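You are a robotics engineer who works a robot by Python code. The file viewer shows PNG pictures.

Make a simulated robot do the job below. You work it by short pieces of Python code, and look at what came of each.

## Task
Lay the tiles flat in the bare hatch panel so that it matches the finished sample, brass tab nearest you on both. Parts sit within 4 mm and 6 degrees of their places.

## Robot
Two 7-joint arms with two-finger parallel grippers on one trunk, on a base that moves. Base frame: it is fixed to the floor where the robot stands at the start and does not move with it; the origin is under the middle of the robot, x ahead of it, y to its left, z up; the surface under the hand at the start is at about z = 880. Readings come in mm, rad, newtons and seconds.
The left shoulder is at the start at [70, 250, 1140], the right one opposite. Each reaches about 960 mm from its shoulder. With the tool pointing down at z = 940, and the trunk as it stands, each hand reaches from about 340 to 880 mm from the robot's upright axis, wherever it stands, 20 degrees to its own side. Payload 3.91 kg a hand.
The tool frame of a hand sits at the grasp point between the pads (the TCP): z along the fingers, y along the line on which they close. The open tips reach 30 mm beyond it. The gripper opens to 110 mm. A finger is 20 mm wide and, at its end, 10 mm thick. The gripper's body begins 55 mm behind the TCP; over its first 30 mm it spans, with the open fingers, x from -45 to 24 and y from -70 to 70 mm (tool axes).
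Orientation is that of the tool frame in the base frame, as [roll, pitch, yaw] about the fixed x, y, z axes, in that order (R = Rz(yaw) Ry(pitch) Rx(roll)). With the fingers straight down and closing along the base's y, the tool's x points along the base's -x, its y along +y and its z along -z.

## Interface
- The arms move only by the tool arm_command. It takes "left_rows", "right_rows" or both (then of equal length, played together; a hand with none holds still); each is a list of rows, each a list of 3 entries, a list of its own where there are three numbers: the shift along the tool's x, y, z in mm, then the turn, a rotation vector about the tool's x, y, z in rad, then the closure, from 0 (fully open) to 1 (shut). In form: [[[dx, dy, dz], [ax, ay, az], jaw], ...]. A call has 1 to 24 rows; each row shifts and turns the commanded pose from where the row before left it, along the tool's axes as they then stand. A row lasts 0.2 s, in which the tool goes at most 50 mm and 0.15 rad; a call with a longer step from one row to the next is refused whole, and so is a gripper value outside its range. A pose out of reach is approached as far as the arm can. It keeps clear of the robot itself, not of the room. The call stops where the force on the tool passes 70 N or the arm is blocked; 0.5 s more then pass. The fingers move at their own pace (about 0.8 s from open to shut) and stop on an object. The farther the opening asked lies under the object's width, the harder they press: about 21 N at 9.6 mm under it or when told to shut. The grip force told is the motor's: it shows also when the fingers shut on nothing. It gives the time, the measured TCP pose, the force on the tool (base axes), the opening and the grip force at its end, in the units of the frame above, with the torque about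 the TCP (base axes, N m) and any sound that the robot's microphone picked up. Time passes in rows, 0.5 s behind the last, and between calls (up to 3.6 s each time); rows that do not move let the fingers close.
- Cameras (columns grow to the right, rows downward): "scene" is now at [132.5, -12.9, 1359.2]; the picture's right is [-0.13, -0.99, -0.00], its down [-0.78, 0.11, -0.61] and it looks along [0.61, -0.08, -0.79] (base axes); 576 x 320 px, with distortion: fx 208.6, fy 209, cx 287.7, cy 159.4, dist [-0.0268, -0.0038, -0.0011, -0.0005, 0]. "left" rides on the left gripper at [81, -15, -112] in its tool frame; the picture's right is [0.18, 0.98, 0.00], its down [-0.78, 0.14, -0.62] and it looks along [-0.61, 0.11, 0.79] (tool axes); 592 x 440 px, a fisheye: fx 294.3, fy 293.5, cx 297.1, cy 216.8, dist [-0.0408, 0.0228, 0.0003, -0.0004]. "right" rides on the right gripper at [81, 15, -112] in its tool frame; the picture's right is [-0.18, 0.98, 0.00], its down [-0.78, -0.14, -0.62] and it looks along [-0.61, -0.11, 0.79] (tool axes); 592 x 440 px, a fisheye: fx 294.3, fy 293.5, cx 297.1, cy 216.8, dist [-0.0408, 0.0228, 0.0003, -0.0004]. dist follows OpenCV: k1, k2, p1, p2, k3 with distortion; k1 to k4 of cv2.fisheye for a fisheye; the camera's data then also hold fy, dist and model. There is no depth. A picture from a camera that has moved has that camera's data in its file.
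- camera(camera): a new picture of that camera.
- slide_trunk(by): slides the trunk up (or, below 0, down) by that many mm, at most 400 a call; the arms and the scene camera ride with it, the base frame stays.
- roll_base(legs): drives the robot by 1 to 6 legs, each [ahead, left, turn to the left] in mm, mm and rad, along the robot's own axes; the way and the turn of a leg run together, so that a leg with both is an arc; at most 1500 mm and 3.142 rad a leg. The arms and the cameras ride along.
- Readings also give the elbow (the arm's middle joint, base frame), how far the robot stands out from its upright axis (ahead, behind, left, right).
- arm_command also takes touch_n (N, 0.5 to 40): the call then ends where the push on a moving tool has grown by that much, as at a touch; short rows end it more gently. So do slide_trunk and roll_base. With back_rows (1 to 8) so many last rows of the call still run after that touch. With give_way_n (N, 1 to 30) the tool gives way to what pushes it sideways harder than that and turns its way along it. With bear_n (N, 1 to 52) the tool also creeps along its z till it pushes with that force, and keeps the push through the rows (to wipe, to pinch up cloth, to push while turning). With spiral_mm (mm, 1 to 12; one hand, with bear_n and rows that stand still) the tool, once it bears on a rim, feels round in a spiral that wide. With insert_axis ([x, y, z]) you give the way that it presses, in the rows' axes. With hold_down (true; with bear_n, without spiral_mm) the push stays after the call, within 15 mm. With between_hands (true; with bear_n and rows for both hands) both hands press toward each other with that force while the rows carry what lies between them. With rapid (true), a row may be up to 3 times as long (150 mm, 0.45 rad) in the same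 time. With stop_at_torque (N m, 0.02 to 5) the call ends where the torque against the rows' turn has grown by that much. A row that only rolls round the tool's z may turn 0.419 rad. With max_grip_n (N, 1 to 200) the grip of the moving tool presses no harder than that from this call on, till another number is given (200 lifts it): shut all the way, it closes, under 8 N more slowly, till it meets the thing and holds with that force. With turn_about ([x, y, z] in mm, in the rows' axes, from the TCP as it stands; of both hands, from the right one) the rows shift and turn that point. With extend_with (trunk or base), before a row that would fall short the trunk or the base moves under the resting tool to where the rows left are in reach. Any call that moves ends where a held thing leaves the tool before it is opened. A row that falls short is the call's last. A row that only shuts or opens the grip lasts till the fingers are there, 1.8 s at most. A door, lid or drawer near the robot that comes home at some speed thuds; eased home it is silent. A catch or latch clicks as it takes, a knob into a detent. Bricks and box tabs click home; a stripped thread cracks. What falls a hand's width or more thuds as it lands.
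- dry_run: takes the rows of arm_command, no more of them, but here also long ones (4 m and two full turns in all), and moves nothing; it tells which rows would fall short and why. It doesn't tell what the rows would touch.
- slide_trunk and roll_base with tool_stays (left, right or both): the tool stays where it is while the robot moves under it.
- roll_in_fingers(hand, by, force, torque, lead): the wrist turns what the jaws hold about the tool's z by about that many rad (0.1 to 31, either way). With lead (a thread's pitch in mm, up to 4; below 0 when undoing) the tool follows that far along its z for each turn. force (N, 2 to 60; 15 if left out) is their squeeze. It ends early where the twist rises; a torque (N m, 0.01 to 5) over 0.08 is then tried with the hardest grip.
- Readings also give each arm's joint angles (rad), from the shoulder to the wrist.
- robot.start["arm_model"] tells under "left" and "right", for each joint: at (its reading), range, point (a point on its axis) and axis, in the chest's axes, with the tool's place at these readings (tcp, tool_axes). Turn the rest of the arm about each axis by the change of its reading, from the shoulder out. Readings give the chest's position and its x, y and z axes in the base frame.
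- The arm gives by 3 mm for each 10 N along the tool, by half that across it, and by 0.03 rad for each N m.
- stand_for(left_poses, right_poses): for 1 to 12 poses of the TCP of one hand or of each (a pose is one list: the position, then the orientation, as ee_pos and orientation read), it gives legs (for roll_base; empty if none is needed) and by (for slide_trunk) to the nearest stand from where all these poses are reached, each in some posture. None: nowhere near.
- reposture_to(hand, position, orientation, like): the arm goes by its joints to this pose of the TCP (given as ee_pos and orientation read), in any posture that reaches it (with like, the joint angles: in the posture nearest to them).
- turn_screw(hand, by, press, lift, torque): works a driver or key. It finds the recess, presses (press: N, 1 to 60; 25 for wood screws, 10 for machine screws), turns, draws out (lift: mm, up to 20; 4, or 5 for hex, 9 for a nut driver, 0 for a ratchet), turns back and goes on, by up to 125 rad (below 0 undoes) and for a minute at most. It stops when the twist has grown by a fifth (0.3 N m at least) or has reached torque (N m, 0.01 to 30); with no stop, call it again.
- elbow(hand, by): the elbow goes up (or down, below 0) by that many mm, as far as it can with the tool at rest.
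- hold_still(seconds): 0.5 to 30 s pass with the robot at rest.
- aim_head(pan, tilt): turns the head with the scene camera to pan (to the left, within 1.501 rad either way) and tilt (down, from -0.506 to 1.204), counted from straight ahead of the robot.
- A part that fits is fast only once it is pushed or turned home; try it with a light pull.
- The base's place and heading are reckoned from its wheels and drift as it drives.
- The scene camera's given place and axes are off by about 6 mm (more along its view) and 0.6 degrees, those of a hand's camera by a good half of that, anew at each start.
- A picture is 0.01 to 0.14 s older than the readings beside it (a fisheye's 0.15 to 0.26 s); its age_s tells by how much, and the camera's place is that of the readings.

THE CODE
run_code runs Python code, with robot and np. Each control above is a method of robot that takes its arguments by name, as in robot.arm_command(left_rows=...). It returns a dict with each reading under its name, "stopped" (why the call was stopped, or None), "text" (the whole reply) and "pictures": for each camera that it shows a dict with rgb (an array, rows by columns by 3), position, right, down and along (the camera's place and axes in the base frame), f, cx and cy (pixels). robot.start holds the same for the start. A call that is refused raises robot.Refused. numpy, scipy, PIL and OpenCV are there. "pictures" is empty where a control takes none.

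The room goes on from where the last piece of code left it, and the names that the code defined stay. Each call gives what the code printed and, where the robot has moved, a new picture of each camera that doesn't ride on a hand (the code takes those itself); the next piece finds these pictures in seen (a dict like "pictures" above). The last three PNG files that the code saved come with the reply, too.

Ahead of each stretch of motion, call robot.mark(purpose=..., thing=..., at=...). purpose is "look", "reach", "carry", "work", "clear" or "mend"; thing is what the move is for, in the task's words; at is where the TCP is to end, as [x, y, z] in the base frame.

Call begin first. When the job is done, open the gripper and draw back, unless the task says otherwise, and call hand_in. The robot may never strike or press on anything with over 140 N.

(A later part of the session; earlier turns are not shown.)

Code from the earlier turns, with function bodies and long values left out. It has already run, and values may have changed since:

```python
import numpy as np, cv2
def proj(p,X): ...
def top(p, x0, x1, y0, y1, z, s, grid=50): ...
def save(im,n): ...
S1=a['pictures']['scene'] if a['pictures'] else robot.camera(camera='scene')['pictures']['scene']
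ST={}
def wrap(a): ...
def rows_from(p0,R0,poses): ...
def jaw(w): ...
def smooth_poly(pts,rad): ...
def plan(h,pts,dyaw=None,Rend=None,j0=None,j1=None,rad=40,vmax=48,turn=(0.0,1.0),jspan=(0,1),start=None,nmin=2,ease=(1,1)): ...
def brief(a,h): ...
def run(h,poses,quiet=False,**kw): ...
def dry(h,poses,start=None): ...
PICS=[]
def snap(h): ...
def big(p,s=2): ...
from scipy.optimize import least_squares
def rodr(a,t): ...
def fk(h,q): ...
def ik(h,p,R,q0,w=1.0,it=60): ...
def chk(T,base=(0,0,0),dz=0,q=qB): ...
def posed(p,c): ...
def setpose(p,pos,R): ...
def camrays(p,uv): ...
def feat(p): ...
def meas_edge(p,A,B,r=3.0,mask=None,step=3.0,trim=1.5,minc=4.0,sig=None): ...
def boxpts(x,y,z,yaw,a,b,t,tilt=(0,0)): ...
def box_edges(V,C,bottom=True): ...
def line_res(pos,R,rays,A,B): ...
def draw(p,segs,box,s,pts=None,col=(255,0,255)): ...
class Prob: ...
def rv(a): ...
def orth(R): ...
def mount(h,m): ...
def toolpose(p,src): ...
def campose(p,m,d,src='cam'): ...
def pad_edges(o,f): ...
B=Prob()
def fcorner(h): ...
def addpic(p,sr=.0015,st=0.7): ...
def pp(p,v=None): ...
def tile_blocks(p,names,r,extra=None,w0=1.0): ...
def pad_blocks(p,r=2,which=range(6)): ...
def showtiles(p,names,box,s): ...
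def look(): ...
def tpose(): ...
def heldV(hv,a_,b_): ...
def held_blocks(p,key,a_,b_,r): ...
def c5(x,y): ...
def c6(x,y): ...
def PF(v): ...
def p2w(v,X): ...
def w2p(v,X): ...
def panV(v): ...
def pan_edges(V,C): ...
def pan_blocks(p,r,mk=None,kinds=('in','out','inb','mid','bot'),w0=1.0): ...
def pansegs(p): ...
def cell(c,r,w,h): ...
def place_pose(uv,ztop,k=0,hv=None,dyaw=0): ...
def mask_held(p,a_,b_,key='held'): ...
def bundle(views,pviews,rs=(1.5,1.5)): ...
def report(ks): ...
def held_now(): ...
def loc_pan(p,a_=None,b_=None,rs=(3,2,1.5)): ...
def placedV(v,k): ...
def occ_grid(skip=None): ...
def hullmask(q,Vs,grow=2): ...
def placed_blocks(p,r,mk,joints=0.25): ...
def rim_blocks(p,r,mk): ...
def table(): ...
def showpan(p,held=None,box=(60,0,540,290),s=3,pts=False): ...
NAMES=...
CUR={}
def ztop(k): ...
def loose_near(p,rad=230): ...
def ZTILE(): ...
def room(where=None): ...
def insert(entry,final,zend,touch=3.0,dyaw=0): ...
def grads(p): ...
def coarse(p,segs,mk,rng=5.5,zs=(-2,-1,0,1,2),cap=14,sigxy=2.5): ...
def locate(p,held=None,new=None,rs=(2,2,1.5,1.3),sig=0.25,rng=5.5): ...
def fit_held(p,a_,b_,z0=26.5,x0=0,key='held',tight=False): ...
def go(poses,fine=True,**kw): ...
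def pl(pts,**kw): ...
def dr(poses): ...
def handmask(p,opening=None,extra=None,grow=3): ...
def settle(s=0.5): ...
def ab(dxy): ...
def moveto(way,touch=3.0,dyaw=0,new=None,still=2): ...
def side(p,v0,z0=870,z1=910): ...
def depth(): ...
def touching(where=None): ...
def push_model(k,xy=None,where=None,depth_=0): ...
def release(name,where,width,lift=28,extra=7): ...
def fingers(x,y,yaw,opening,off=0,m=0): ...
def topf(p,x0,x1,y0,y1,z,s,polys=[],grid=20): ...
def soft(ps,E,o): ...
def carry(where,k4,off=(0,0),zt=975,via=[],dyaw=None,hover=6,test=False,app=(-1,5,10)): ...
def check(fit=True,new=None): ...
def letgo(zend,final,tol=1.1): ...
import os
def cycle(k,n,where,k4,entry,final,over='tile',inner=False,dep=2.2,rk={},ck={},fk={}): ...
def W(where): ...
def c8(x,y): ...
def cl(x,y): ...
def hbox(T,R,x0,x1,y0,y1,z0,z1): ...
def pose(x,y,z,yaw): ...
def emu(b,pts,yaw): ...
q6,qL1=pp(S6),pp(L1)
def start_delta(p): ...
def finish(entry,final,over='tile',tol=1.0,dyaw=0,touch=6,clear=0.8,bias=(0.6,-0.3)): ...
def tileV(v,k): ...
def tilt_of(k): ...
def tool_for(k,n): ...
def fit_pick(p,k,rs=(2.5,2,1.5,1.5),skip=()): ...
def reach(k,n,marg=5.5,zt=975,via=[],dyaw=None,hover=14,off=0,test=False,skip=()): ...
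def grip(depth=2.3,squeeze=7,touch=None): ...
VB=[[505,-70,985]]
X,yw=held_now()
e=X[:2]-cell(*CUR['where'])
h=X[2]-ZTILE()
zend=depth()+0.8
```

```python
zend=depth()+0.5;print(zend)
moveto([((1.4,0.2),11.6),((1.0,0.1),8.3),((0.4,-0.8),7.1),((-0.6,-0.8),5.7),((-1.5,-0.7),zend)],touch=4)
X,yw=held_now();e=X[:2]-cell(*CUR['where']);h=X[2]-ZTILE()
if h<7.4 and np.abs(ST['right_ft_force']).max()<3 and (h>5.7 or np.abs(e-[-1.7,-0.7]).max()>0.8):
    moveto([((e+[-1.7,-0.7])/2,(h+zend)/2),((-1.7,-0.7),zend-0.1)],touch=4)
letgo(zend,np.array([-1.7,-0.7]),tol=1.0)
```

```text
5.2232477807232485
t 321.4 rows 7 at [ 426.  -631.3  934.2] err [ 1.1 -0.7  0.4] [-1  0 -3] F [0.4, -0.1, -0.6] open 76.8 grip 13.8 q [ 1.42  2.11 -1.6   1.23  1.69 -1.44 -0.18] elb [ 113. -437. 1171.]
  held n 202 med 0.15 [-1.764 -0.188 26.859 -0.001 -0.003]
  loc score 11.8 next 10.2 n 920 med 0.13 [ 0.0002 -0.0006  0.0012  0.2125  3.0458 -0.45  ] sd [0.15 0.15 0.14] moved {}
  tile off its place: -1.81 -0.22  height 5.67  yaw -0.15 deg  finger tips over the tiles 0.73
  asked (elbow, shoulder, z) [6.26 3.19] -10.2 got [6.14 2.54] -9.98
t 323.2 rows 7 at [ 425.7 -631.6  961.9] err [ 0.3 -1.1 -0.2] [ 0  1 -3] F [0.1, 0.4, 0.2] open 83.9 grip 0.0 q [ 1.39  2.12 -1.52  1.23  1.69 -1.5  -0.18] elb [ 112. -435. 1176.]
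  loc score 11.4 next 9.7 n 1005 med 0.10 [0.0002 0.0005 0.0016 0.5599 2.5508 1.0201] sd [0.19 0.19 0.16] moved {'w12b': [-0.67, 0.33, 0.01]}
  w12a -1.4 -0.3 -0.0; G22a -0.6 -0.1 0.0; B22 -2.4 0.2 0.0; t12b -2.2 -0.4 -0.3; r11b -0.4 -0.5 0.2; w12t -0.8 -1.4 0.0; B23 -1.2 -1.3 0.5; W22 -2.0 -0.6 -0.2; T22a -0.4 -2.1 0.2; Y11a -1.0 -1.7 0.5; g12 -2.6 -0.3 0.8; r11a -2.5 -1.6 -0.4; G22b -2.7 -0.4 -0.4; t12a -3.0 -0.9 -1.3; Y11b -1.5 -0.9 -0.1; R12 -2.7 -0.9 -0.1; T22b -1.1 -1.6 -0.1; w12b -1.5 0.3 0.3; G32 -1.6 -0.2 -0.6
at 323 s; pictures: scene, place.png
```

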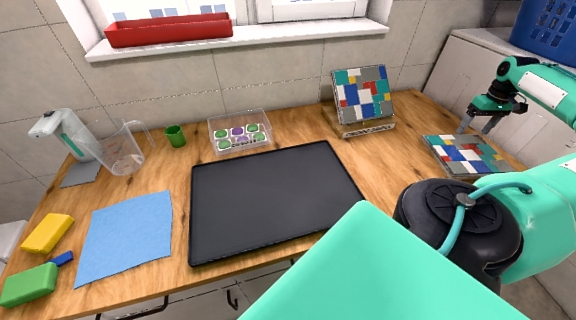

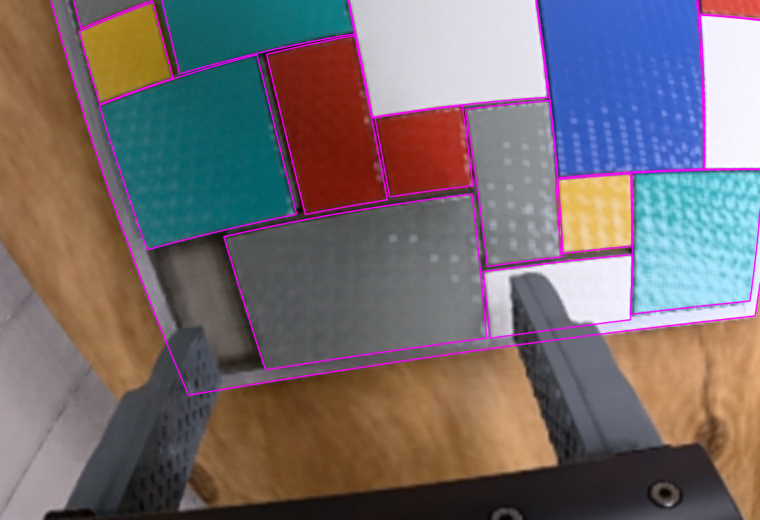

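```python
import inspect
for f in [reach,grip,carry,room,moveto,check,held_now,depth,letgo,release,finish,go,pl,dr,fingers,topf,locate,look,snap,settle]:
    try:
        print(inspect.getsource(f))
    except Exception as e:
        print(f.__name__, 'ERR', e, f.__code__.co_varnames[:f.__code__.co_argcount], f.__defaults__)
print(CUR)
print(B.v['B12'])
print(tpose())
```

```text
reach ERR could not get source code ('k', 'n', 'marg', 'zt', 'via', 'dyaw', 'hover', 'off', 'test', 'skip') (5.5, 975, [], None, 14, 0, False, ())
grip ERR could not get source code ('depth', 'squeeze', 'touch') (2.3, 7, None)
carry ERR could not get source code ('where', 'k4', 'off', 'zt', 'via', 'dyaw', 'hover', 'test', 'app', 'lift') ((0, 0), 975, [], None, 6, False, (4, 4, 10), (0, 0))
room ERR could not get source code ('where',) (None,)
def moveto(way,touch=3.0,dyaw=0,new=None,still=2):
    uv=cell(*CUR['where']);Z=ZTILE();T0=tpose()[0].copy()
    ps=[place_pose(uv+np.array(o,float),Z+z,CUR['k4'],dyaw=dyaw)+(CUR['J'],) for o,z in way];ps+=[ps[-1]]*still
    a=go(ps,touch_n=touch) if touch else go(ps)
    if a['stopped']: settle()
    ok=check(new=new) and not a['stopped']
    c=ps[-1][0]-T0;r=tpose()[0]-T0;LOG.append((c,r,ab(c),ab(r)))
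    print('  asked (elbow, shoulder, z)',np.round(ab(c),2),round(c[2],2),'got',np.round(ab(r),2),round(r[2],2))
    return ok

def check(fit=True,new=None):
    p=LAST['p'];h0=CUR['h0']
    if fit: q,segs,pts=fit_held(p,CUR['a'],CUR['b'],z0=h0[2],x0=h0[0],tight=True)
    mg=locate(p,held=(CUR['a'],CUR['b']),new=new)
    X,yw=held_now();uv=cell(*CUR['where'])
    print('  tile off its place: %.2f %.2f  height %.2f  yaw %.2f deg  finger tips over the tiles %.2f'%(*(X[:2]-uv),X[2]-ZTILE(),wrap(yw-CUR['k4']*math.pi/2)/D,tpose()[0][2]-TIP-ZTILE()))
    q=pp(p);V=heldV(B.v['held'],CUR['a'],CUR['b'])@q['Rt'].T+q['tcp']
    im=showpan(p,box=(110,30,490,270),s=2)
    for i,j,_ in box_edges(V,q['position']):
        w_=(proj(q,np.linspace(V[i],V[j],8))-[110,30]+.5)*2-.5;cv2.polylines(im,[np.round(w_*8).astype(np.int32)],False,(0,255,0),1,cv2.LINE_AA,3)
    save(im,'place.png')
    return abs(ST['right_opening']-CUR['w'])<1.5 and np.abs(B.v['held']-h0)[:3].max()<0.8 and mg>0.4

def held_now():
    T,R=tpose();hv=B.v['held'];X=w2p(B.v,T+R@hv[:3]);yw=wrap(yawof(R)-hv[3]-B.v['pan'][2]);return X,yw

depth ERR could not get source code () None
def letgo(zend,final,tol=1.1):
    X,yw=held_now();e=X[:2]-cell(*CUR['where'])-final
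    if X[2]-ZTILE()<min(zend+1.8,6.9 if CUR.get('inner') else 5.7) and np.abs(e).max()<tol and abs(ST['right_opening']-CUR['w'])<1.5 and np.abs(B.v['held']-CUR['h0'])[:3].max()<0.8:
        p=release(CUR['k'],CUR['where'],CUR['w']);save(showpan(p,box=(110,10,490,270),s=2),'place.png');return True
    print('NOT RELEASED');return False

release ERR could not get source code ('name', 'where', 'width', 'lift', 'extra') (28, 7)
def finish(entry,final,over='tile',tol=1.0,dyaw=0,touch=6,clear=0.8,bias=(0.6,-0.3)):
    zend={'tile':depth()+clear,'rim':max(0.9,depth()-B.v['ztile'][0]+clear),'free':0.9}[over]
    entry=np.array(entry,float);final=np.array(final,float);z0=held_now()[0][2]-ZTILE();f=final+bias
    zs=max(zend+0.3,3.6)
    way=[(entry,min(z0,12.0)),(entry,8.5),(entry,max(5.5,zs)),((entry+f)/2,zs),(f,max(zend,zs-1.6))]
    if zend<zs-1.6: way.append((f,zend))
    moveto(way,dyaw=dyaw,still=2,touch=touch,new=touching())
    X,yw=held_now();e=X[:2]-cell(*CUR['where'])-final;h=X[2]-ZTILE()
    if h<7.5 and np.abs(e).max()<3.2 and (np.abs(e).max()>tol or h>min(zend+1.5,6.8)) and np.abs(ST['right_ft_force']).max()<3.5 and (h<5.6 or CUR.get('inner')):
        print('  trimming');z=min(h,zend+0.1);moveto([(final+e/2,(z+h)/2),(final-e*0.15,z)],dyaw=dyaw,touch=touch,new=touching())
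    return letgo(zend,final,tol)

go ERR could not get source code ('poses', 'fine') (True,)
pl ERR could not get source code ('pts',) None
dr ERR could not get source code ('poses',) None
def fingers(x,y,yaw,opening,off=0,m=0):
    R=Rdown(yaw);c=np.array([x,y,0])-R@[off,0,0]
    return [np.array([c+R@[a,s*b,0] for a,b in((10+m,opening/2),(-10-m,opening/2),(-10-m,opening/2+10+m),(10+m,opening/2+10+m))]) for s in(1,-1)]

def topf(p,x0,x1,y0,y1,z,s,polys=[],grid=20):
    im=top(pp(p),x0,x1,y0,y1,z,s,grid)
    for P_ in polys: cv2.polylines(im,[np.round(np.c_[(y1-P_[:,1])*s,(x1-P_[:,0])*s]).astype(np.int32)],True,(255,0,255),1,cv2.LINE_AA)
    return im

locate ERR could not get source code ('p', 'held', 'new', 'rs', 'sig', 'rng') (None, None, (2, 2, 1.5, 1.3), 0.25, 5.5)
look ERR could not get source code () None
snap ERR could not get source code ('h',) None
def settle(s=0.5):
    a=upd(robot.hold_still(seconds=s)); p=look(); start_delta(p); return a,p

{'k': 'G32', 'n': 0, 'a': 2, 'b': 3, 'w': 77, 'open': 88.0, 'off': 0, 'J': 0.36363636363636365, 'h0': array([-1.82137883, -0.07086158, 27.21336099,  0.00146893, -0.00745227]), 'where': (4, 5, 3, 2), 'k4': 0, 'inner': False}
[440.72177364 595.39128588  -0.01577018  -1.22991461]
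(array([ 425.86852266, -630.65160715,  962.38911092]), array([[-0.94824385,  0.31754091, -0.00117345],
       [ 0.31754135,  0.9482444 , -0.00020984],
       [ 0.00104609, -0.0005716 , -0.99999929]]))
at 323 s; pictures: none, as the robot has not moved
```

```python
import dis,io,contextlib
def decomp(f):
    s=io.StringIO()
    out=[];cur=None
    for i in dis.get_instructions(f):
        if i.starts_line and (i.positions.lineno if hasattr(i,'positions') else i.starts_line)!=cur:
            cur=i.positions.lineno if hasattr(i,'positions') else i.starts_line
            out.append('\n%s:'%cur)
        if i.opname in('PUSH_NULL','PRECALL','RESUME','CACHE','POP_TOP','EXTENDED_ARG','MAKE_CELL','COPY_FREE_VARS'): continue
        r=i.argrepr.replace('NULL + ','').replace('NULL|self + ','')
        if i.opname.startswith('LOAD'): out.append(('.' if i.opname in('LOAD_ATTR','LOAD_METHOD') else '')+r[:60])
        elif i.opname.startswith('STORE'): out.append('=>'+r)
        elif i.opname=='BINARY_OP' or i.opname=='COMPARE_OP': out.append(r)
        elif i.opname=='CALL': out.append('call%d'%i.arg)
        elif i.opname=='BINARY_SUBSCR': out.append('[]')
        else: out.append(i.opname.lower()+(str(i.arg) if i.arg is not None else '')+(r if i.opname=='KW_NAMES' else ''))
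    print(f.__name__,' '.join(out));print()
for f in [reach,grip,carry,release,go,pl,depth]: decomp(f)
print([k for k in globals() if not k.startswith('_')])
```

```text
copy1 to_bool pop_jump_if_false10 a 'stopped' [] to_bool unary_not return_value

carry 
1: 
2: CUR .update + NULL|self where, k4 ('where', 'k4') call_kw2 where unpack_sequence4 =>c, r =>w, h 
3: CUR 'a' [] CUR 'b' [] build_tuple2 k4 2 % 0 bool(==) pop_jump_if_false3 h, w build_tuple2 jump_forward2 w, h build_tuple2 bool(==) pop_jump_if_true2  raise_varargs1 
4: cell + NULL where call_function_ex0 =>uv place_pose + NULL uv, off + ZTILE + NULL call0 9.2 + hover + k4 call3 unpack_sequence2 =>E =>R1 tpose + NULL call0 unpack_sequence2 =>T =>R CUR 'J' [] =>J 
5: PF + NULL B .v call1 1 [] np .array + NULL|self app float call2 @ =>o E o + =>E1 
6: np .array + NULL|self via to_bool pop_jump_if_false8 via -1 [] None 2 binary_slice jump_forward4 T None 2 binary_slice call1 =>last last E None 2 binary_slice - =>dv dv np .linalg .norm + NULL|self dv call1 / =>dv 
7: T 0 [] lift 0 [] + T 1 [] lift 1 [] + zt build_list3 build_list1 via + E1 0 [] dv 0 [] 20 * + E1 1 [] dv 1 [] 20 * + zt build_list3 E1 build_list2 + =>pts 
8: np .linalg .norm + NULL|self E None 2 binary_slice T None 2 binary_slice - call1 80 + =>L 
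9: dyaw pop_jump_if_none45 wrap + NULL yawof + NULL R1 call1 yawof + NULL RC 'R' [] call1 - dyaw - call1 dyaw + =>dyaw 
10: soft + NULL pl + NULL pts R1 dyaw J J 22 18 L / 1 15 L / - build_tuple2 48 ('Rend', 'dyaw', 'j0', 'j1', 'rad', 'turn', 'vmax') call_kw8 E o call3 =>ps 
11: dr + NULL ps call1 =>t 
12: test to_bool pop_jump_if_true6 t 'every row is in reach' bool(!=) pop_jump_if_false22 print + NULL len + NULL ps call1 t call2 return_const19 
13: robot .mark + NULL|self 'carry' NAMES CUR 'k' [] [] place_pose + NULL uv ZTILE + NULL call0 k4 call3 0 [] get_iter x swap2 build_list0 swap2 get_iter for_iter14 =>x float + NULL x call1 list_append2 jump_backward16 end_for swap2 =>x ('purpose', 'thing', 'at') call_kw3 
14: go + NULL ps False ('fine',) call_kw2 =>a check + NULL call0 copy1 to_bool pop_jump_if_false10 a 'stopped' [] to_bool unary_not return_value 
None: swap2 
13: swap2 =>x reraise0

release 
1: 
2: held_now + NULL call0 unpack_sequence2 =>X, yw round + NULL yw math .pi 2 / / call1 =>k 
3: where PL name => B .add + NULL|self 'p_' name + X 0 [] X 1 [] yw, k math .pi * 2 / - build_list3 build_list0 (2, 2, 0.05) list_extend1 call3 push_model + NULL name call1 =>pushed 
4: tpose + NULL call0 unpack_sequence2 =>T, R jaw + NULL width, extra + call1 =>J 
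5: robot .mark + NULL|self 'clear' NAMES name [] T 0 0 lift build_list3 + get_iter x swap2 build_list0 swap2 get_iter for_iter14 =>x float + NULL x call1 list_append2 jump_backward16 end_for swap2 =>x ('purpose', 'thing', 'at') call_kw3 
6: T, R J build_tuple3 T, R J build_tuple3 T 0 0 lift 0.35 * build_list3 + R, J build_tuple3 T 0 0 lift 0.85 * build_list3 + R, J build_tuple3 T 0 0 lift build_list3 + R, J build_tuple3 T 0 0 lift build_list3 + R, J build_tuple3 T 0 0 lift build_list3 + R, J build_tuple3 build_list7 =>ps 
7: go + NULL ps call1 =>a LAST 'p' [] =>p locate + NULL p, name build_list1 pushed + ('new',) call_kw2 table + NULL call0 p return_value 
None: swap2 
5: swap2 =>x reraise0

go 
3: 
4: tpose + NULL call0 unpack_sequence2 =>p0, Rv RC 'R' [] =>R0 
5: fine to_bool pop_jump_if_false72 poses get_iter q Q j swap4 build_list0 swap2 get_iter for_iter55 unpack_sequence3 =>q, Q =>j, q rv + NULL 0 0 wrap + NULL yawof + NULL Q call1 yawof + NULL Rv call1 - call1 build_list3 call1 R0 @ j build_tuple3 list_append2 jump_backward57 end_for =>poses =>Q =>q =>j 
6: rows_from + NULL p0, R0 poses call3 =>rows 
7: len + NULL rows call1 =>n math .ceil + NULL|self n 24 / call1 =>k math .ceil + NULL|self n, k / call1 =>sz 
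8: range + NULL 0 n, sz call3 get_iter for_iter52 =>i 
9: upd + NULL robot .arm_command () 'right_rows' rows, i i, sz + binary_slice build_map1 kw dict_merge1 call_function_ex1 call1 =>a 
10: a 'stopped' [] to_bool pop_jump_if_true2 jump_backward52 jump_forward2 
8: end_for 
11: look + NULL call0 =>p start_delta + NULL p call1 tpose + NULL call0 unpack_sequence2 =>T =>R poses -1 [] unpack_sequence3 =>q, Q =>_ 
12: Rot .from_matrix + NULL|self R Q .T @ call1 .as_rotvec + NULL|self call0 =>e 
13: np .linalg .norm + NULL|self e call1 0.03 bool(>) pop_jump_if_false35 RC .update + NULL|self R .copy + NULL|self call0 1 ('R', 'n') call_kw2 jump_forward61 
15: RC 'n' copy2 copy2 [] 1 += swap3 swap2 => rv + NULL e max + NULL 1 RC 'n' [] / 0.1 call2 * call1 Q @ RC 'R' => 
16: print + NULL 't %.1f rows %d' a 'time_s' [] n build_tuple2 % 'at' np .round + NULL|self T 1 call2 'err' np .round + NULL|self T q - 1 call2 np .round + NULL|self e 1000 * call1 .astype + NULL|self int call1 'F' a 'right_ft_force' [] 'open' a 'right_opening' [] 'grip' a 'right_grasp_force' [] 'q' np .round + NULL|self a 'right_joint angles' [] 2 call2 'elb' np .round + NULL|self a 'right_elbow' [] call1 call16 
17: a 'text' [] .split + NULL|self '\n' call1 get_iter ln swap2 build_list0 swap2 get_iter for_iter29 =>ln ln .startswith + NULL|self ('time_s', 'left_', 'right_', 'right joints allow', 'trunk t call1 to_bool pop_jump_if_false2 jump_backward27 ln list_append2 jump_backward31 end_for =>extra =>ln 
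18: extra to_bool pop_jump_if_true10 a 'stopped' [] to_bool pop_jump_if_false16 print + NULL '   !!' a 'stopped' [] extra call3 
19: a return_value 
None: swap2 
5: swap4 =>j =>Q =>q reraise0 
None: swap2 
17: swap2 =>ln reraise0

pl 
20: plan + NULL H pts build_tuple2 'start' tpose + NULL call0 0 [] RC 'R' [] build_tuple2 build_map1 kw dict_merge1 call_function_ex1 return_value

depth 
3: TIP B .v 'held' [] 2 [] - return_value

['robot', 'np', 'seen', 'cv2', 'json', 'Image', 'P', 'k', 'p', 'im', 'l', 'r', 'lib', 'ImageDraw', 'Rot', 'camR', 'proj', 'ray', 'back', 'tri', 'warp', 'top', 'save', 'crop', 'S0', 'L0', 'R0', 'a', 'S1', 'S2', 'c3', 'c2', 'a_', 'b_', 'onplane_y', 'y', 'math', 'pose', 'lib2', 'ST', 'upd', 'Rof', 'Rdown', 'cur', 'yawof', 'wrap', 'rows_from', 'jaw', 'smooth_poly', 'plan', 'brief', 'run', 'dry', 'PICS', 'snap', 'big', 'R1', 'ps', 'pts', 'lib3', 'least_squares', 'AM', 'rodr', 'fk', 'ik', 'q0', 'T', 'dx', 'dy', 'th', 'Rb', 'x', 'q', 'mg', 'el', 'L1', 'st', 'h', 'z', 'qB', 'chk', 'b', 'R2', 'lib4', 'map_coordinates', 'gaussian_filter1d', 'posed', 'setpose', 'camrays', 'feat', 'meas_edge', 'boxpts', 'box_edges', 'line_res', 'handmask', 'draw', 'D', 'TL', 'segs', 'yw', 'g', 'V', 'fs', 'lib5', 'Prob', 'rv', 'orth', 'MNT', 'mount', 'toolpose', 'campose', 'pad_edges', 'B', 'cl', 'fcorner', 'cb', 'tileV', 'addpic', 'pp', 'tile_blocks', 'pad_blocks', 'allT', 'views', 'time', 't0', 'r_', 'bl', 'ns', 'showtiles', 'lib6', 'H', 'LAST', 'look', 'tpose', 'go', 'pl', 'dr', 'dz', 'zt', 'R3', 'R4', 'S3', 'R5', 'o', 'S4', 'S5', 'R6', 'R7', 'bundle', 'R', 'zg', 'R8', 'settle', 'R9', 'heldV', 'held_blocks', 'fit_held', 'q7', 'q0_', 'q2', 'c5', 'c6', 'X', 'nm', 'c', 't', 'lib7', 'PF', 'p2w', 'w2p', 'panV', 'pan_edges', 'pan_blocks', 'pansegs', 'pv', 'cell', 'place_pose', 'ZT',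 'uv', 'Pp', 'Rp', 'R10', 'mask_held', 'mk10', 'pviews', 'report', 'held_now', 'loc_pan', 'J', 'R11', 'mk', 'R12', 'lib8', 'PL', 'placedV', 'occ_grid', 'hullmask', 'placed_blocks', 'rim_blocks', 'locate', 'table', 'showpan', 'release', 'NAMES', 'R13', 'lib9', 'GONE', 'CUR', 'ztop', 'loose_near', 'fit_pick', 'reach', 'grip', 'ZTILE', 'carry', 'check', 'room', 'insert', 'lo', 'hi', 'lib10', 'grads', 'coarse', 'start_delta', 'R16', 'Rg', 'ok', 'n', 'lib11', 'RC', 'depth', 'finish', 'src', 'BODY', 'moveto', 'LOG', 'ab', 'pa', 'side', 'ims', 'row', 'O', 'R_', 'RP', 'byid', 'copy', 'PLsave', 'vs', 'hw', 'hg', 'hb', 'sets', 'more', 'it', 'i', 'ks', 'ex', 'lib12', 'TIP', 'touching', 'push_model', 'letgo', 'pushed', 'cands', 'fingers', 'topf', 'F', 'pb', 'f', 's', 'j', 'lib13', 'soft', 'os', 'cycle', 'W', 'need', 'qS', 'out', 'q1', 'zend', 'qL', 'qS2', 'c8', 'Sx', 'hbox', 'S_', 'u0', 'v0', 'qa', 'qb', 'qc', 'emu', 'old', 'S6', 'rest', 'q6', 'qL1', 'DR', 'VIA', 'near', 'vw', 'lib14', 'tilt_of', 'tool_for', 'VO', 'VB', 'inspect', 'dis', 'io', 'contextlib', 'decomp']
at 323 s; pictures: none, as the robot has not moved
```

```python
for f in [reach,grip,fit_pick,plan,soft]: decomp(f)
print(NAMES.get('B12'), list(PICS.keys())[-10:] if isinstance(PICS,dict) else len(PICS))
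print(type(seen), seen.keys())
save(big(seen['scene']['rgb'],2) if False else cv2.resize(seen['scene']['rgb'],None,fx=2,fy=2,interpolation=cv2.INTER_CUBIC),'scene.png')
```

```text
f E None 2 binary_slice T None 2 binary_slice - call1 =>L 
27: soft + NULL pl + NULL pts R1 dyaw jaw + NULL ST 'right_opening' [] call1 jaw + NULL CUR 'open' [] call1 25 0.0 1 15 L 60 + / - build_tuple2 (0.05, 0.6) 48 ('Rend', 'dyaw', 'j0', 'j1', 'rad', 'turn', 'jspan', 'vmax') call_kw9 E o call3 =>ps 
28: dr + NULL ps call1 =>t 
29: test to_bool pop_jump_if_true6 t 'every row is in reach' bool(!=) pop_jump_if_false22 print + NULL len + NULL ps call1 t call2 return_const23 
30: robot .mark + NULL|self 'reach' NAMES k [] E R1 0 0 hover 3 + build_list3 @ + get_iter x swap2 build_list0 swap2 get_iter for_iter14 =>x float + NULL x call1 list_append2 jump_backward16 end_for swap2 =>x ('purpose', 'thing', 'at') call_kw3 
31: go + NULL ps False ('fine',) call_kw2 =>a LAST 'p' [] =>p fit_pick + NULL p k, skip ('skip',) call_kw3 =>ok 
32: save + NULL draw + NULL pp + NULL p call1 loose_near + NULL p call1 get_iter m swap2 build_list0 swap2 get_iter for_iter29 =>m tileV + NULL B .v m call2 list_append2 jump_backward31 end_for swap2 =>m get_iter V i j _ swap5 build_list0 swap2 get_iter for_iter49 =>V box_edges + NULL V pp + NULL p call1 'position' [] call2 get_iter get_iter for_iter17 unpack_sequence3 =>i =>j =>_ V i [] V j [] build_tuple2 list_append3 jump_backward19 end_for jump_backward51 end_for swap5 =>_ =>j =>i =>V (100, 20, 500, 280) 2 call4 'pick.png' call2 
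33: ok copy1 to_bool pop_jump_if_false10 a 'stopped' [] to_bool unary_not return_value 
None: swap2 
30: swap2 =>x reraise0 
None: swap2 
32: swap2 =>m reraise0 
None: swap2 
32: swap5 =>_ =>j =>i =>V reraise0

grip 
34: 
35: CUR 'k' [] =>k B .v k [] None 2 binary_slice unpack_sequence2 =>x, y tool_for + NULL k CUR 'n' [] call2 =>R1 tpose + NULL call0 unpack_sequence2 =>T, R 
36: np .array + NULL|self x, y ztop + NULL k call1 build_list3 call1 R1 CUR 'off' [] 0 29.8 depth - build_list3 @ - =>E jaw + NULL CUR 'open' [] call1 =>J0 jaw + NULL CUR 'w' [] squeeze - call1 =>J, J CUR 'J' => 
37: T 2 [] E 2 [] - =>h, R1 None None build_slice2 2 build_tuple2 [] unary_negative =>up len + NULL B .v k [] call1 4 bool(>) pop_jump_if_false24 R1, R .T @ RC 'R' [] @ jump_forward1 R1 =>Q 
38: E, up h * 0.55 * + Q, J0 build_tuple3 E, up h * 0.14 * + Q, J0 build_tuple3 E, Q J0 build_tuple3 E, Q J0 build_tuple3 E, Q J0 build_tuple3 E, Q J build_tuple3 build_list6 =>ps 
39: go + NULL ps len + NULL B .v k [] call1 4 == ('fine',) call_kw2 =>a LAST 'p' [] =>p GONE .add + NULL|self k call1 
40: fit_held + NULL p CUR 'a' [] CUR 'b' [] 29.8 depth - CUR 'off' [] ('z0', 'x0') call_kw5 unpack_sequence3 =>q =>segs =>pts 
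41: B .v 'held' [] .copy + NULL|self call0 CUR 'h0' => 
42: abs + NULL a 'right_opening' [] CUR 'w' [] - call1 1.5 < copy1 to_bool pop_jump_if_false25 a 'right_grasp_force' [] 8 > copy1 to_bool pop_jump_if_false10 a 'stopped' [] to_bool unary_not return_value

fit_pick 
4: 
5: start_delta + NULL p call1 =>d loose_near + NULL p call1 get_iter m swap2 build_list0 swap2 get_iter for_iter12 =>m, m skip contains_op1 pop_jump_if_true2 jump_backward10 m list_append2 jump_backward14 end_for =>ns =>m B .v k [] .copy + NULL|self call0 =>old pp + NULL p call1 =>q handmask + NULL q 6 ('grow',) call_kw2 =>mk 
6: build_list0 =>segs 
7: ns get_iter for_iter94 =>m 
8: tileV + NULL B .v m call2 =>V, segs box_edges + NULL V, q 'position' [] call2 get_iter i j kind swap4 build_list0 swap2 get_iter for_iter33 unpack_sequence3 =>i, j =>kind, V i [] V, j [] m, k bool(==) pop_jump_if_false2 3 jump_forward1 1 kind ('sil', 'top') contains_op0 pop_jump_if_false2 1 jump_forward1 0.3 * build_tuple3 list_append2 jump_backward35 end_for swap4 =>kind =>j =>i += =>segs jump_backward96 
7: end_for 
9: coarse + NULL p, segs mk 6.5 40 3 ('rng', 'cap', 'sigxy') call_kw6 unpack_sequence3 =>dd =>s1 =>s2 B .v d [] 3 None copy3 copy3 copy3 binary_slice dd += swap4 swap3 swap2 => 
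10: old .copy + NULL|self call0 np .array + NULL|self 2.5 2.5 TL k [] 5 [] 'x' bool(!=) pop_jump_if_false2 0.25 jump_forward1 0.7 0.05 0.02 0.02 build_list6 call1 None len + NULL old call1 binary_slice build_tuple2 B .pr k => 
11: rs get_iter for_iter41 =>r_ 
12: tile_blocks + NULL p, ns r_ call3 unpack_sequence2 =>bl =>pts B .solve + NULL|self bl 3 0.4 d, k build_list2 ('it', 'fs', 'free') call_kw4 =>o jump_backward43 
11: end_for 
13: tile_blocks + NULL p, k build_list1 1.5 call3 unpack_sequence2 =>b1 =>p1 b1 to_bool pop_jump_if_false61 np .concatenate + NULL|self b1 get_iter b swap2 build_list0 swap2 get_iter for_iter28 =>b b 1 [] B .v call1 list_append2 jump_backward30 end_for swap2 =>b call1 jump_forward21 np .array + NULL|self 9.0 build_list1 call1 =>res 
14: pts p 'pts' => 
15: print + NULL '  pick score' s1 s2 'n %d med %.2f' o % np .round + NULL|self B .v d [] 4 call2 'sd z' np .round + NULL|self B .sd d [] 5 [] 2 call2 'tile moved' np .round + NULL|self B .v k [] old - 3 call2 'own pts' len + NULL res call1 'med' np .round + NULL|self np .median + NULL|self np .abs + NULL|self res call1 call1 2 call2 call13 
16: len + NULL res call1 22 > copy1 to_bool pop_jump_if_false126 np .median + NULL|self np .abs + NULL|self res call1 call1 0.3 < copy1 to_bool pop_jump_if_false76 np .abs + NULL|self B .v k [] old - call1 None 2 binary_slice .max + NULL|self call0 3 < copy1 to_bool pop_jump_if_false8 s1 s2 - 1.0 > return_value 
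None: swap2 
5: swap2 =>m reraise0 
None: swap2 
8: swap4 =>kind =>j =>i reraise0 
None: swap2 
13: swap2 =>b reraise0

plan 
34: 
36: start pop_jump_if_none2 start jump_forward10 cur + NULL h call1 unpack_sequence2 =>p0, R0 
37: smooth_poly + NULL p0 build_list1 list + NULL pts call1 + rad call2 unpack_sequence2 =>path =>s s -1 [] =>L 
38: Rend pop_jump_if_not_none32 Rdown + NULL yawof + NULL R0 call1 dyaw copy1 to_bool pop_jump_if_true2 0 + call1 =>Rend 
39: dyaw pop_jump_if_not_none32 wrap + NULL yawof + NULL Rend call1 yawof + NULL R0 call1 - call1 =>dyaw 
40: Rot .from_matrix + NULL|self Rot .from_rotvec + NULL|self 0 0 dyaw build_list3 call1 .as_matrix + NULL|self call0 R0 @ .T Rend @ call1 .as_rotvec + NULL|self call0 =>res 
41: range + NULL nmin 200 call2 get_iter for_iter348 =>n 
42: np .ones + NULL|self n call1 =>w 
43: n 4 bool(>=) pop_jump_if_false53 
44: ease 0 [] to_bool pop_jump_if_false10 0.45 w 0 => 0.85 w 1 => 
45: ease 1 [] to_bool pop_jump_if_false23 0.35 w -1 => min + NULL w -2 [] 0.75 call2 w -2 => 
46: np .cumsum + NULL|self w call1 w .sum + NULL|self call0 / =>f 
47: np .clip + NULL|self f turn 0 [] - turn 1 [] turn 0 [] - / 0 1 call3 =>g 
48: np .diff + NULL|self np .r_ 0 g build_tuple2 [] call1 .max + NULL|self call0 =>dg 
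49: L w .max + NULL|self call0 * w .sum + NULL|self call0 / vmax bool(<=) pop_jump_if_true3 jump_backward260 dg math .hypot abs + NULL dyaw call1 abs + NULL res 2 [] call1 + np .linalg .norm + NULL|self res None 2 binary_slice call1 call2 * 0.147 bool(<=) pop_jump_if_true3 jump_backward349 jump_forward2 
41: end_for 
50: build_list0 =>out 
51: zip + NULL f g call2 get_iter for_iter246 unpack_sequence2 =>fi =>gi 
52: np .array + NULL|self range + NULL 3 call1 get_iter k swap2 build_list0 swap2 get_iter for_iter36 =>k np .interp + NULL|self fi L * s path None None build_slice2 k build_tuple2 [] call3 list_append2 jump_backward38 end_for swap2 =>k call1 =>q 
53: Rot .from_rotvec + NULL|self 0 0 dyaw gi * build_list3 call1 .as_matrix + NULL|self call0 R0 @ Rot .from_rotvec + NULL|self res gi * call1 .as_matrix + NULL|self call0 @ =>Q 
54: np .clip + NULL|self fi jspan 0 [] - max + NULL 1e-06 jspan 1 [] jspan 0 [] - call2 / 0 1 call3 =>k 
55: out .append + NULL|self q Q j0, j1 j0 - k * + build_tuple3 call1 jump_backward248 
51: end_for 
56: out return_value 
None: swap2 
52: swap2 =>k reraise0

soft 
2: 
3: ps -1 [] unpack_sequence3 =>q, Q =>j, ps (0.45, 0.12, 0, 0) get_iter f swap2 build_list0 swap2 get_iter for_iter11 =>f, E o, f * + Q, j build_tuple3 list_append2 jump_backward13 end_for swap2 =>f + return_value 
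None: swap2 
3: swap2 =>f reraise0

blue tile, 1 by 2 cells 133
<class 'dict'> dict_keys(['scene'])
at 323 s; pictures: scene.png
```

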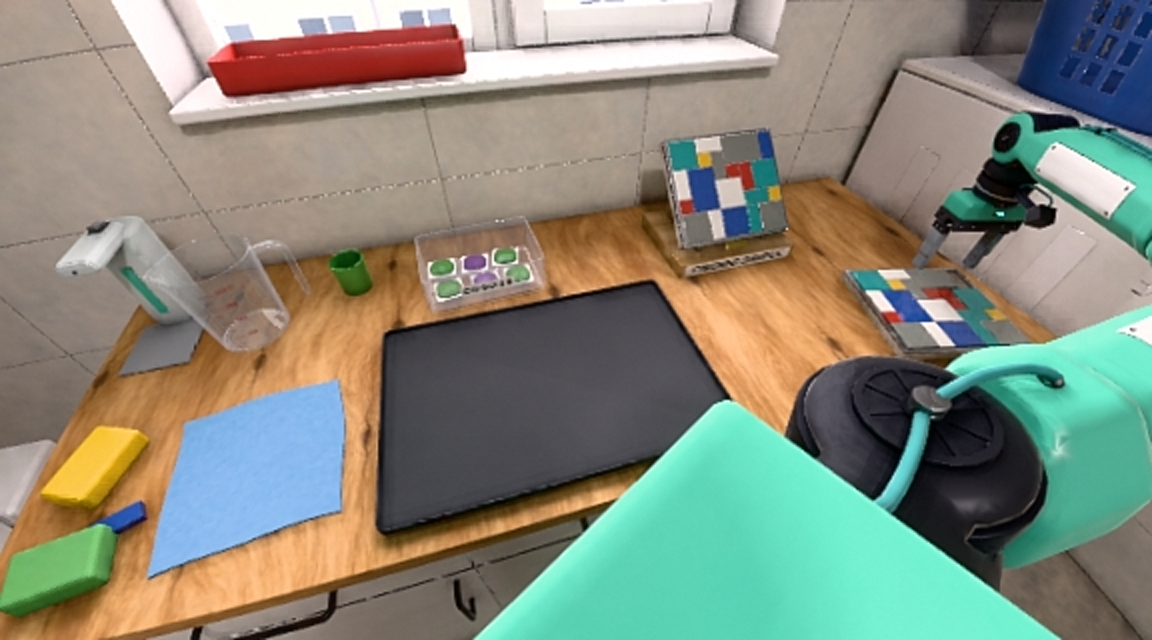

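```python
decomp(reach)
print(list(PICS.keys())[:20] if isinstance(PICS,dict) else [ (i,getattr(p_,'get',lambda *_:None)('id')) for i,p_ in enumerate(PICS[:10])])
print(type(PICS[0]), PICS[0].keys() if isinstance(PICS[0],dict) else '')
for nm_ in ['L0','L1','S0','S1','S2','S3','S4','S5','S6','qL','qL1']:
    v_=globals()[nm_];print(nm_, np.round(v_['position']), np.round(v_['along'],2))
```

```text
reach 
17: 
18: B .v k [] None 4 binary_slice unpack_sequence4 =>x, y =>dz, yw TL k [] 3 5 binary_slice unpack_sequence2 =>a_, b_ 
19: n 2 % to_bool pop_jump_if_false2 b_, a_ =>b_, a_ 
20: CUR .update + NULL|self k, n a_, b_ 26 b_ * 1 - 26 b_ * 1 - 2 marg * + off ('k', 'n', 'a', 'b', 'w', 'open', 'off') call_kw7 
21: tpose + NULL call0 unpack_sequence2 =>T =>R RC 'R' [] =>R tool_for + NULL k, n call2 =>R1 yawof + NULL R1 call1 =>yaw np .array + NULL|self x, y ztop + NULL k call1 build_list3 call1 R1 off 0 29.8 hover + build_list3 @ - =>E 
22: np .array + NULL|self via to_bool pop_jump_if_false8 via -1 [] None 2 binary_slice jump_forward4 T None 2 binary_slice call1 =>last last E None 2 binary_slice - =>dv dv np .linalg .norm + NULL|self dv call1 / =>dv 
23: np .r_ dv 5 * 10 build_tuple2 [] =>o E o + =>E1 
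24: T 0 [] T 1 [] max + NULL zt T 2 [] 1 + call2 build_list3 build_list1 via + E1 0 [] dv 0 [] 25 * + E1 1 [] dv 1 [] 25 * + zt build_list3 E1 build_list2 + =>pts 
25: dyaw pop_jump_if_not_none23 wrap + NULL yaw yawof + NULL R call1 - call1 jump_forward28 wrap + NULL yaw yawof + NULL R call1 - dyaw - call1 dyaw + =>dyaw 
26: np .linalg .norm + NULL|self E None 2 binary_slice T None 2 binary_slice - call1 =>L 
27: soft + NULL pl + NULL pts R1 dyaw jaw + NULL ST 'right_opening' [] call1 jaw + NULL CUR 'open' [] call1 25 0.0 1 15 L 60 + / - build_tuple2 (0.05, 0.6) 48 ('Rend', 'dyaw', 'j0', 'j1', 'rad', 'turn', 'jspan', 'vmax') call_kw9 E o call3 =>ps 
28: dr + NULL ps call1 =>t 
29: test to_bool pop_jump_if_true6 t 'every row is in reach' bool(!=) pop_jump_if_false22 print + NULL len + NULL ps call1 t call2 return_const23 
30: robot .mark + NULL|self 'reach' NAMES k [] E R1 0 0 hover 3 + build_list3 @ + get_iter x swap2 build_list0 swap2 get_iter for_iter14 =>x float + NULL x call1 list_append2 jump_backward16 end_for swap2 =>x ('purpose', 'thing', 'at') call_kw3 
31: go + NULL ps False ('fine',) call_kw2 =>a LAST 'p' [] =>p fit_pick + NULL p k, skip ('skip',) call_kw3 =>ok 
32: save + NULL draw + NULL pp + NULL p call1 loose_near + NULL p call1 get_iter m swap2 build_list0 swap2 get_iter for_iter29 =>m tileV + NULL B .v m call2 list_append2 jump_backward31 end_for swap2 =>m get_iter V i j _ swap5 build_list0 swap2 get_iter for_iter49 =>V box_edges + NULL V pp + NULL p call1 'position' [] call2 get_iter get_iter for_iter17 unpack_sequence3 =>i =>j =>_ V i [] V j [] build_tuple2 list_append3 jump_backward19 end_for jump_backward51 end_for swap5 =>_ =>j =>i =>V (100, 20, 500, 280) 2 call4 'pick.png' call2 
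33: ok copy1 to_bool pop_jump_if_false10 a 'stopped' [] to_bool unary_not return_value 
None: swap2 
30: swap2 =>x reraise0 
None: swap2 
32: swap2 =>m reraise0 
None: swap2 
32: swap5 =>_ =>j =>i =>V reraise0

[(0, 0), (1, 1), (2, 2), (3, 3), (4, 4), (5, 5), (6, 6), (7, 7), (8, 8), (9, 9)]
<class 'dict'> dict_keys(['position', 'right', 'down', 'along', 'f', 'cx', 'cy', 'fy', 'dist', 'model', 'age_s', 'rgb', 'tcp', 'Rt', 'opening', 'cam', 'id'])
L0 [ 529.  -54. 1290.] [ 0.6   0.11 -0.79]
L1 [ 300.  466. 1262.] [ 0.6   0.11 -0.79]
S0 [ 132.  -13. 1359.] [ 0.61 -0.08 -0.79]
S1 [ 112.   63. 1372.] [ 0.48  0.55 -0.68]
S2 [ 116.  -60. 1368.] [ 0.51 -0.47 -0.72]
S3 [ 116.  -57. 1366.] [ 0.51 -0.48 -0.72]
S4 [ 116.  -57. 1366.] [ 0.51 -0.48 -0.72]
S5 [ 116.  -57. 1366.] [ 0.51 -0.48 -0.72]
S6 [ 119.  154. 1365.] [ 0.65 -0.25 -0.72]
qL [ 528.  -53. 1290.] [ 0.6   0.11 -0.79]
qL1 [ 299.  467. 1262.] [ 0.6   0.11 -0.79]
at 323 s; pictures: none, as the robot has not moved
```

```python
try:
    pL=snap('left')
except Exception as e:
    print('ERR',e)
print(np.round(pL['position']),np.round(pL['along'],2))
save(cv2.resize(pL['rgb'],None,fx=2,fy=2,interpolation=cv2.INTER_CUBIC),'left_now.png')
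ims=[]
for q_ in [pL,qL1,S1,seen['scene']]:
    c_=proj(q_,np.array([[430,610,887.]]))[0];print(c_)
    x0,y0=int(c_[0]-50),int(c_[1]-50)
    im_=np.zeros((100,100,3),np.uint8);Hh,Ww=q_['rgb'].shape[:2]
    pad=cv2.copyMakeBorder(q_['rgb'],100,100,100,100,cv2.BORDER_CONSTANT)
    ims.append(cv2.resize(pad[y0+100:y0+200,x0+100:x0+200],None,fx=6,fy=6,interpolation=cv2.INTER_CUBIC))
save(np.vstack([np.hstack(ims[:2]),np.hstack(ims[2:])]),'b12views.png')
```

```text
[  96.  709. 1262.] [ 0.52  0.33 -0.79]
[140.6333571  187.37557184]
[379.92825144 141.45429739]
[255.53032718 141.11498652]
[ 46.25781701 269.2152697 ]
at 323 s; pictures: left_now.png, b12views.png
```

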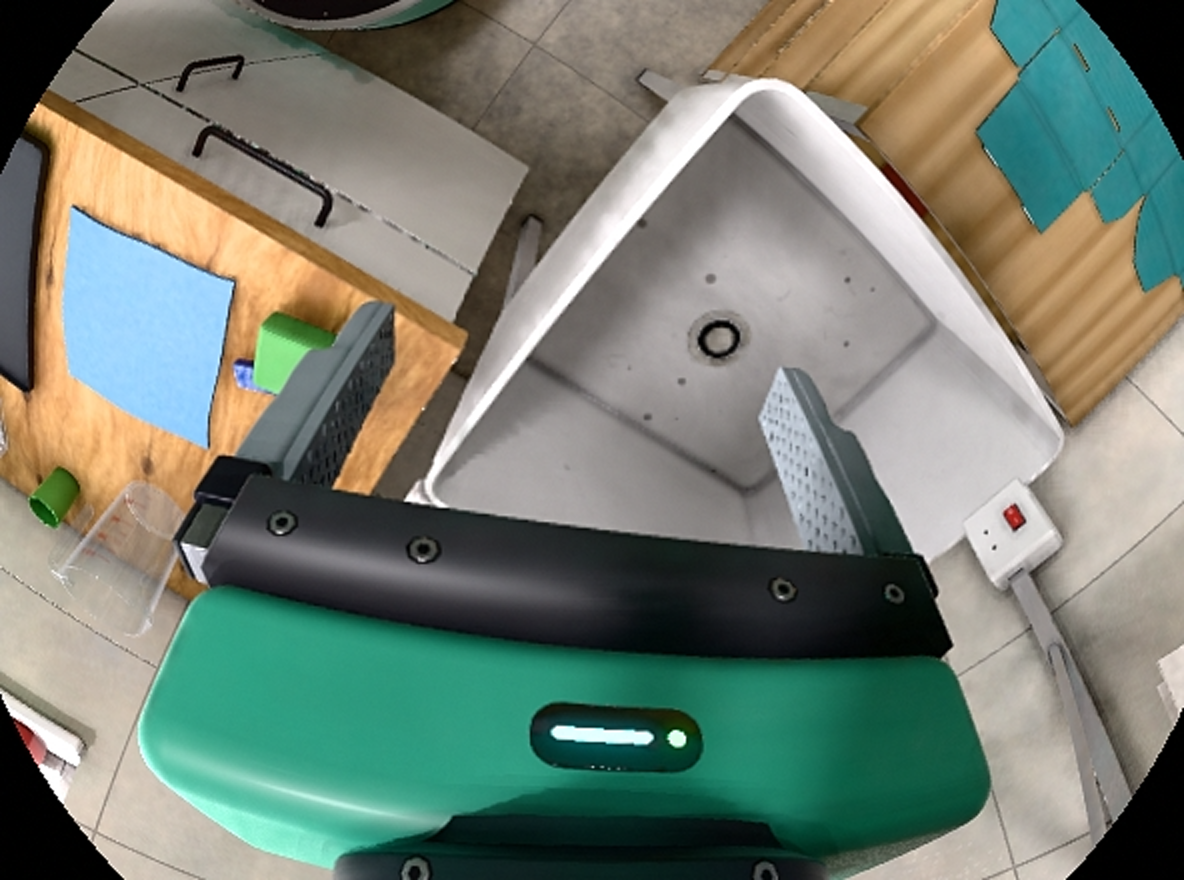

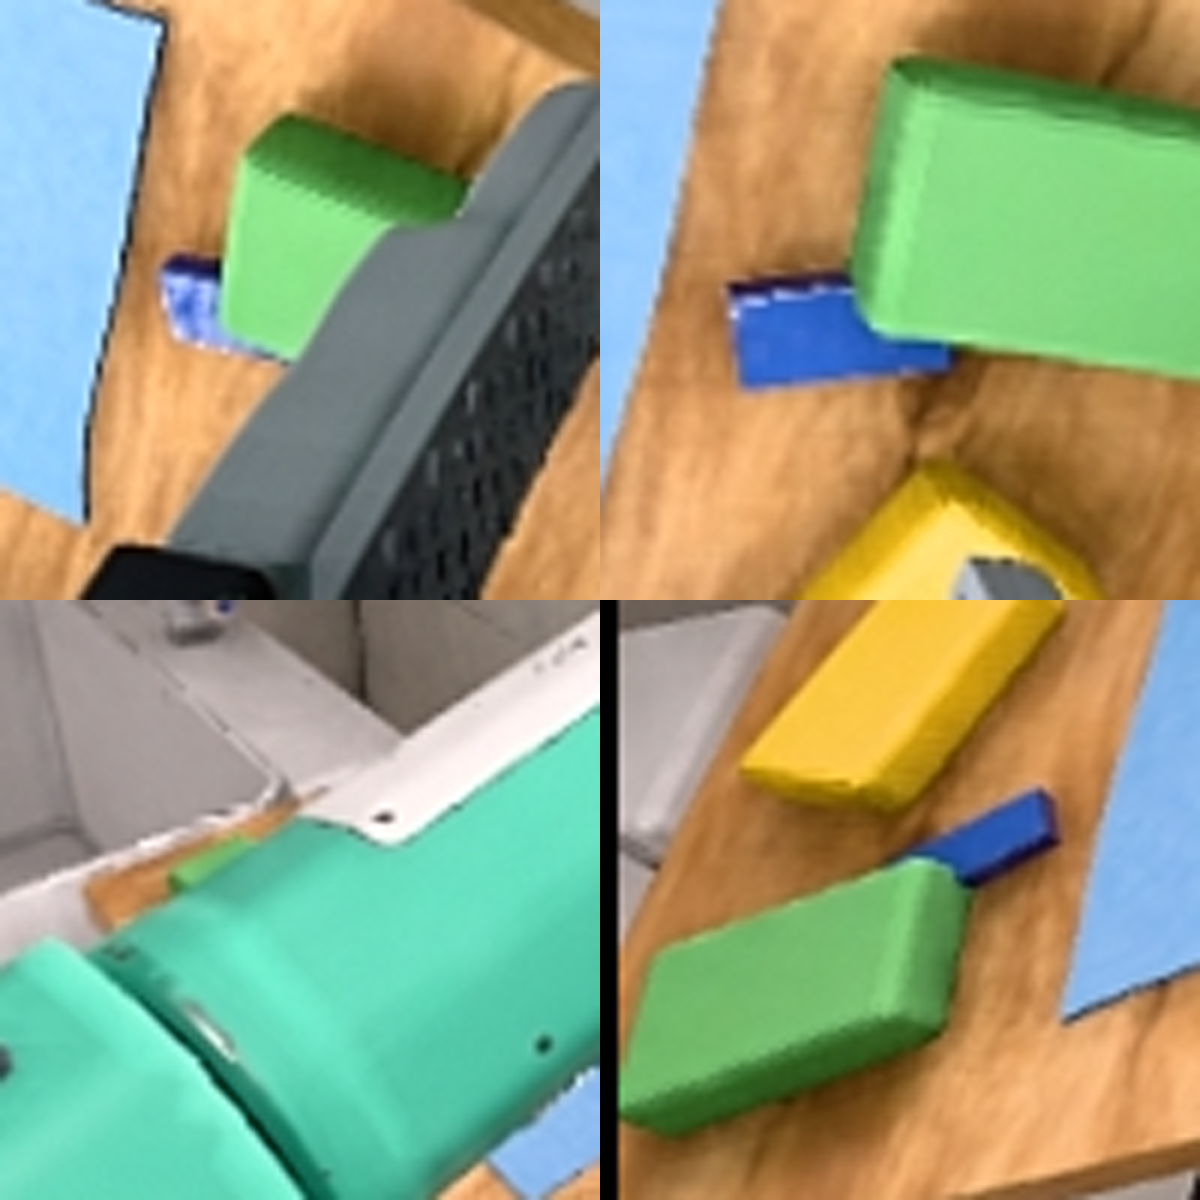

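```python
Sn=seen['scene']
def px(q_,c):  # crop coords (0..600) -> pixel
    c_=proj(q_,np.array([[430,610,887.]]))[0];x0,y0=int(c_[0]-50),int(c_[1]-50)
    return np.array([x0+(c[0]+.5)/6-.5,y0+(c[1]+.5)/6-.5])
def trip(obs):
    def f(X): return np.concatenate([proj(q_,X[None])[0]-u for q_,u in obs])
    r=least_squares(f,np.array([430,600,900.]));return np.round(r.x,1),np.round(r.fun,1)
print('tile far free corner',trip([(pL,px(pL,(172,338))),(qL1,px(qL1,(143,390))),(Sn,px(Sn,(440,190)))]))
print('tile near free corner',trip([(pL,px(pL,(160,272))),(qL1,px(qL1,(130,300))),(Sn,px(Sn,(455,222)))]))
print('sponge far right top',trip([(pL,px(pL,(228,335))),(qL1,px(qL1,(285,330))),(Sn,px(Sn,(325,262)))]))
print('sponge near right top',trip([(pL,px(pL,(248,162))),(qL1,px(qL1,(318,92))),(Sn,px(Sn,(285,415)))]))
print('sponge near right bottom',trip([(pL,px(pL,(290,117))),(qL1,px(qL1,(305,58))),(Sn,px(Sn,(335,430)))]))
ims=[top(q_,330,560,520,720,z_,3,20) for z_ in (879,905) for q_ in (qL1,Sn)]
save(np.vstack([np.hstack(ims[:2]),np.hstack(ims[2:])]),'b12top.png')
```

```text
tile far free corner (array([462.1, 573.5, 887.7]), array([ 1.5, -0.7, -2.7,  0.6, -2.4,  0.4]))
tile near free corner (array([442.3, 564.2, 886.3]), array([ 1.4, -0.7, -3.3,  1.6, -2.6,  2.1]))
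sponge far right top (array([434.1, 596.2, 903.6]), array([ 1.6, -1.3, -3.4,  1.2, -3.2,  0.6]))
sponge near right top (array([376.9, 588.1, 905.4]), array([ 0.7, -1. , -1.9,  1.2, -1.9,  0.6]))
sponge near right bottom (array([375.8, 589.3, 882.5]), array([ 0.9, -0.5, -2.9,  1.6, -2.3,  1.9]))
at 323 s; pictures: b12top.png
```

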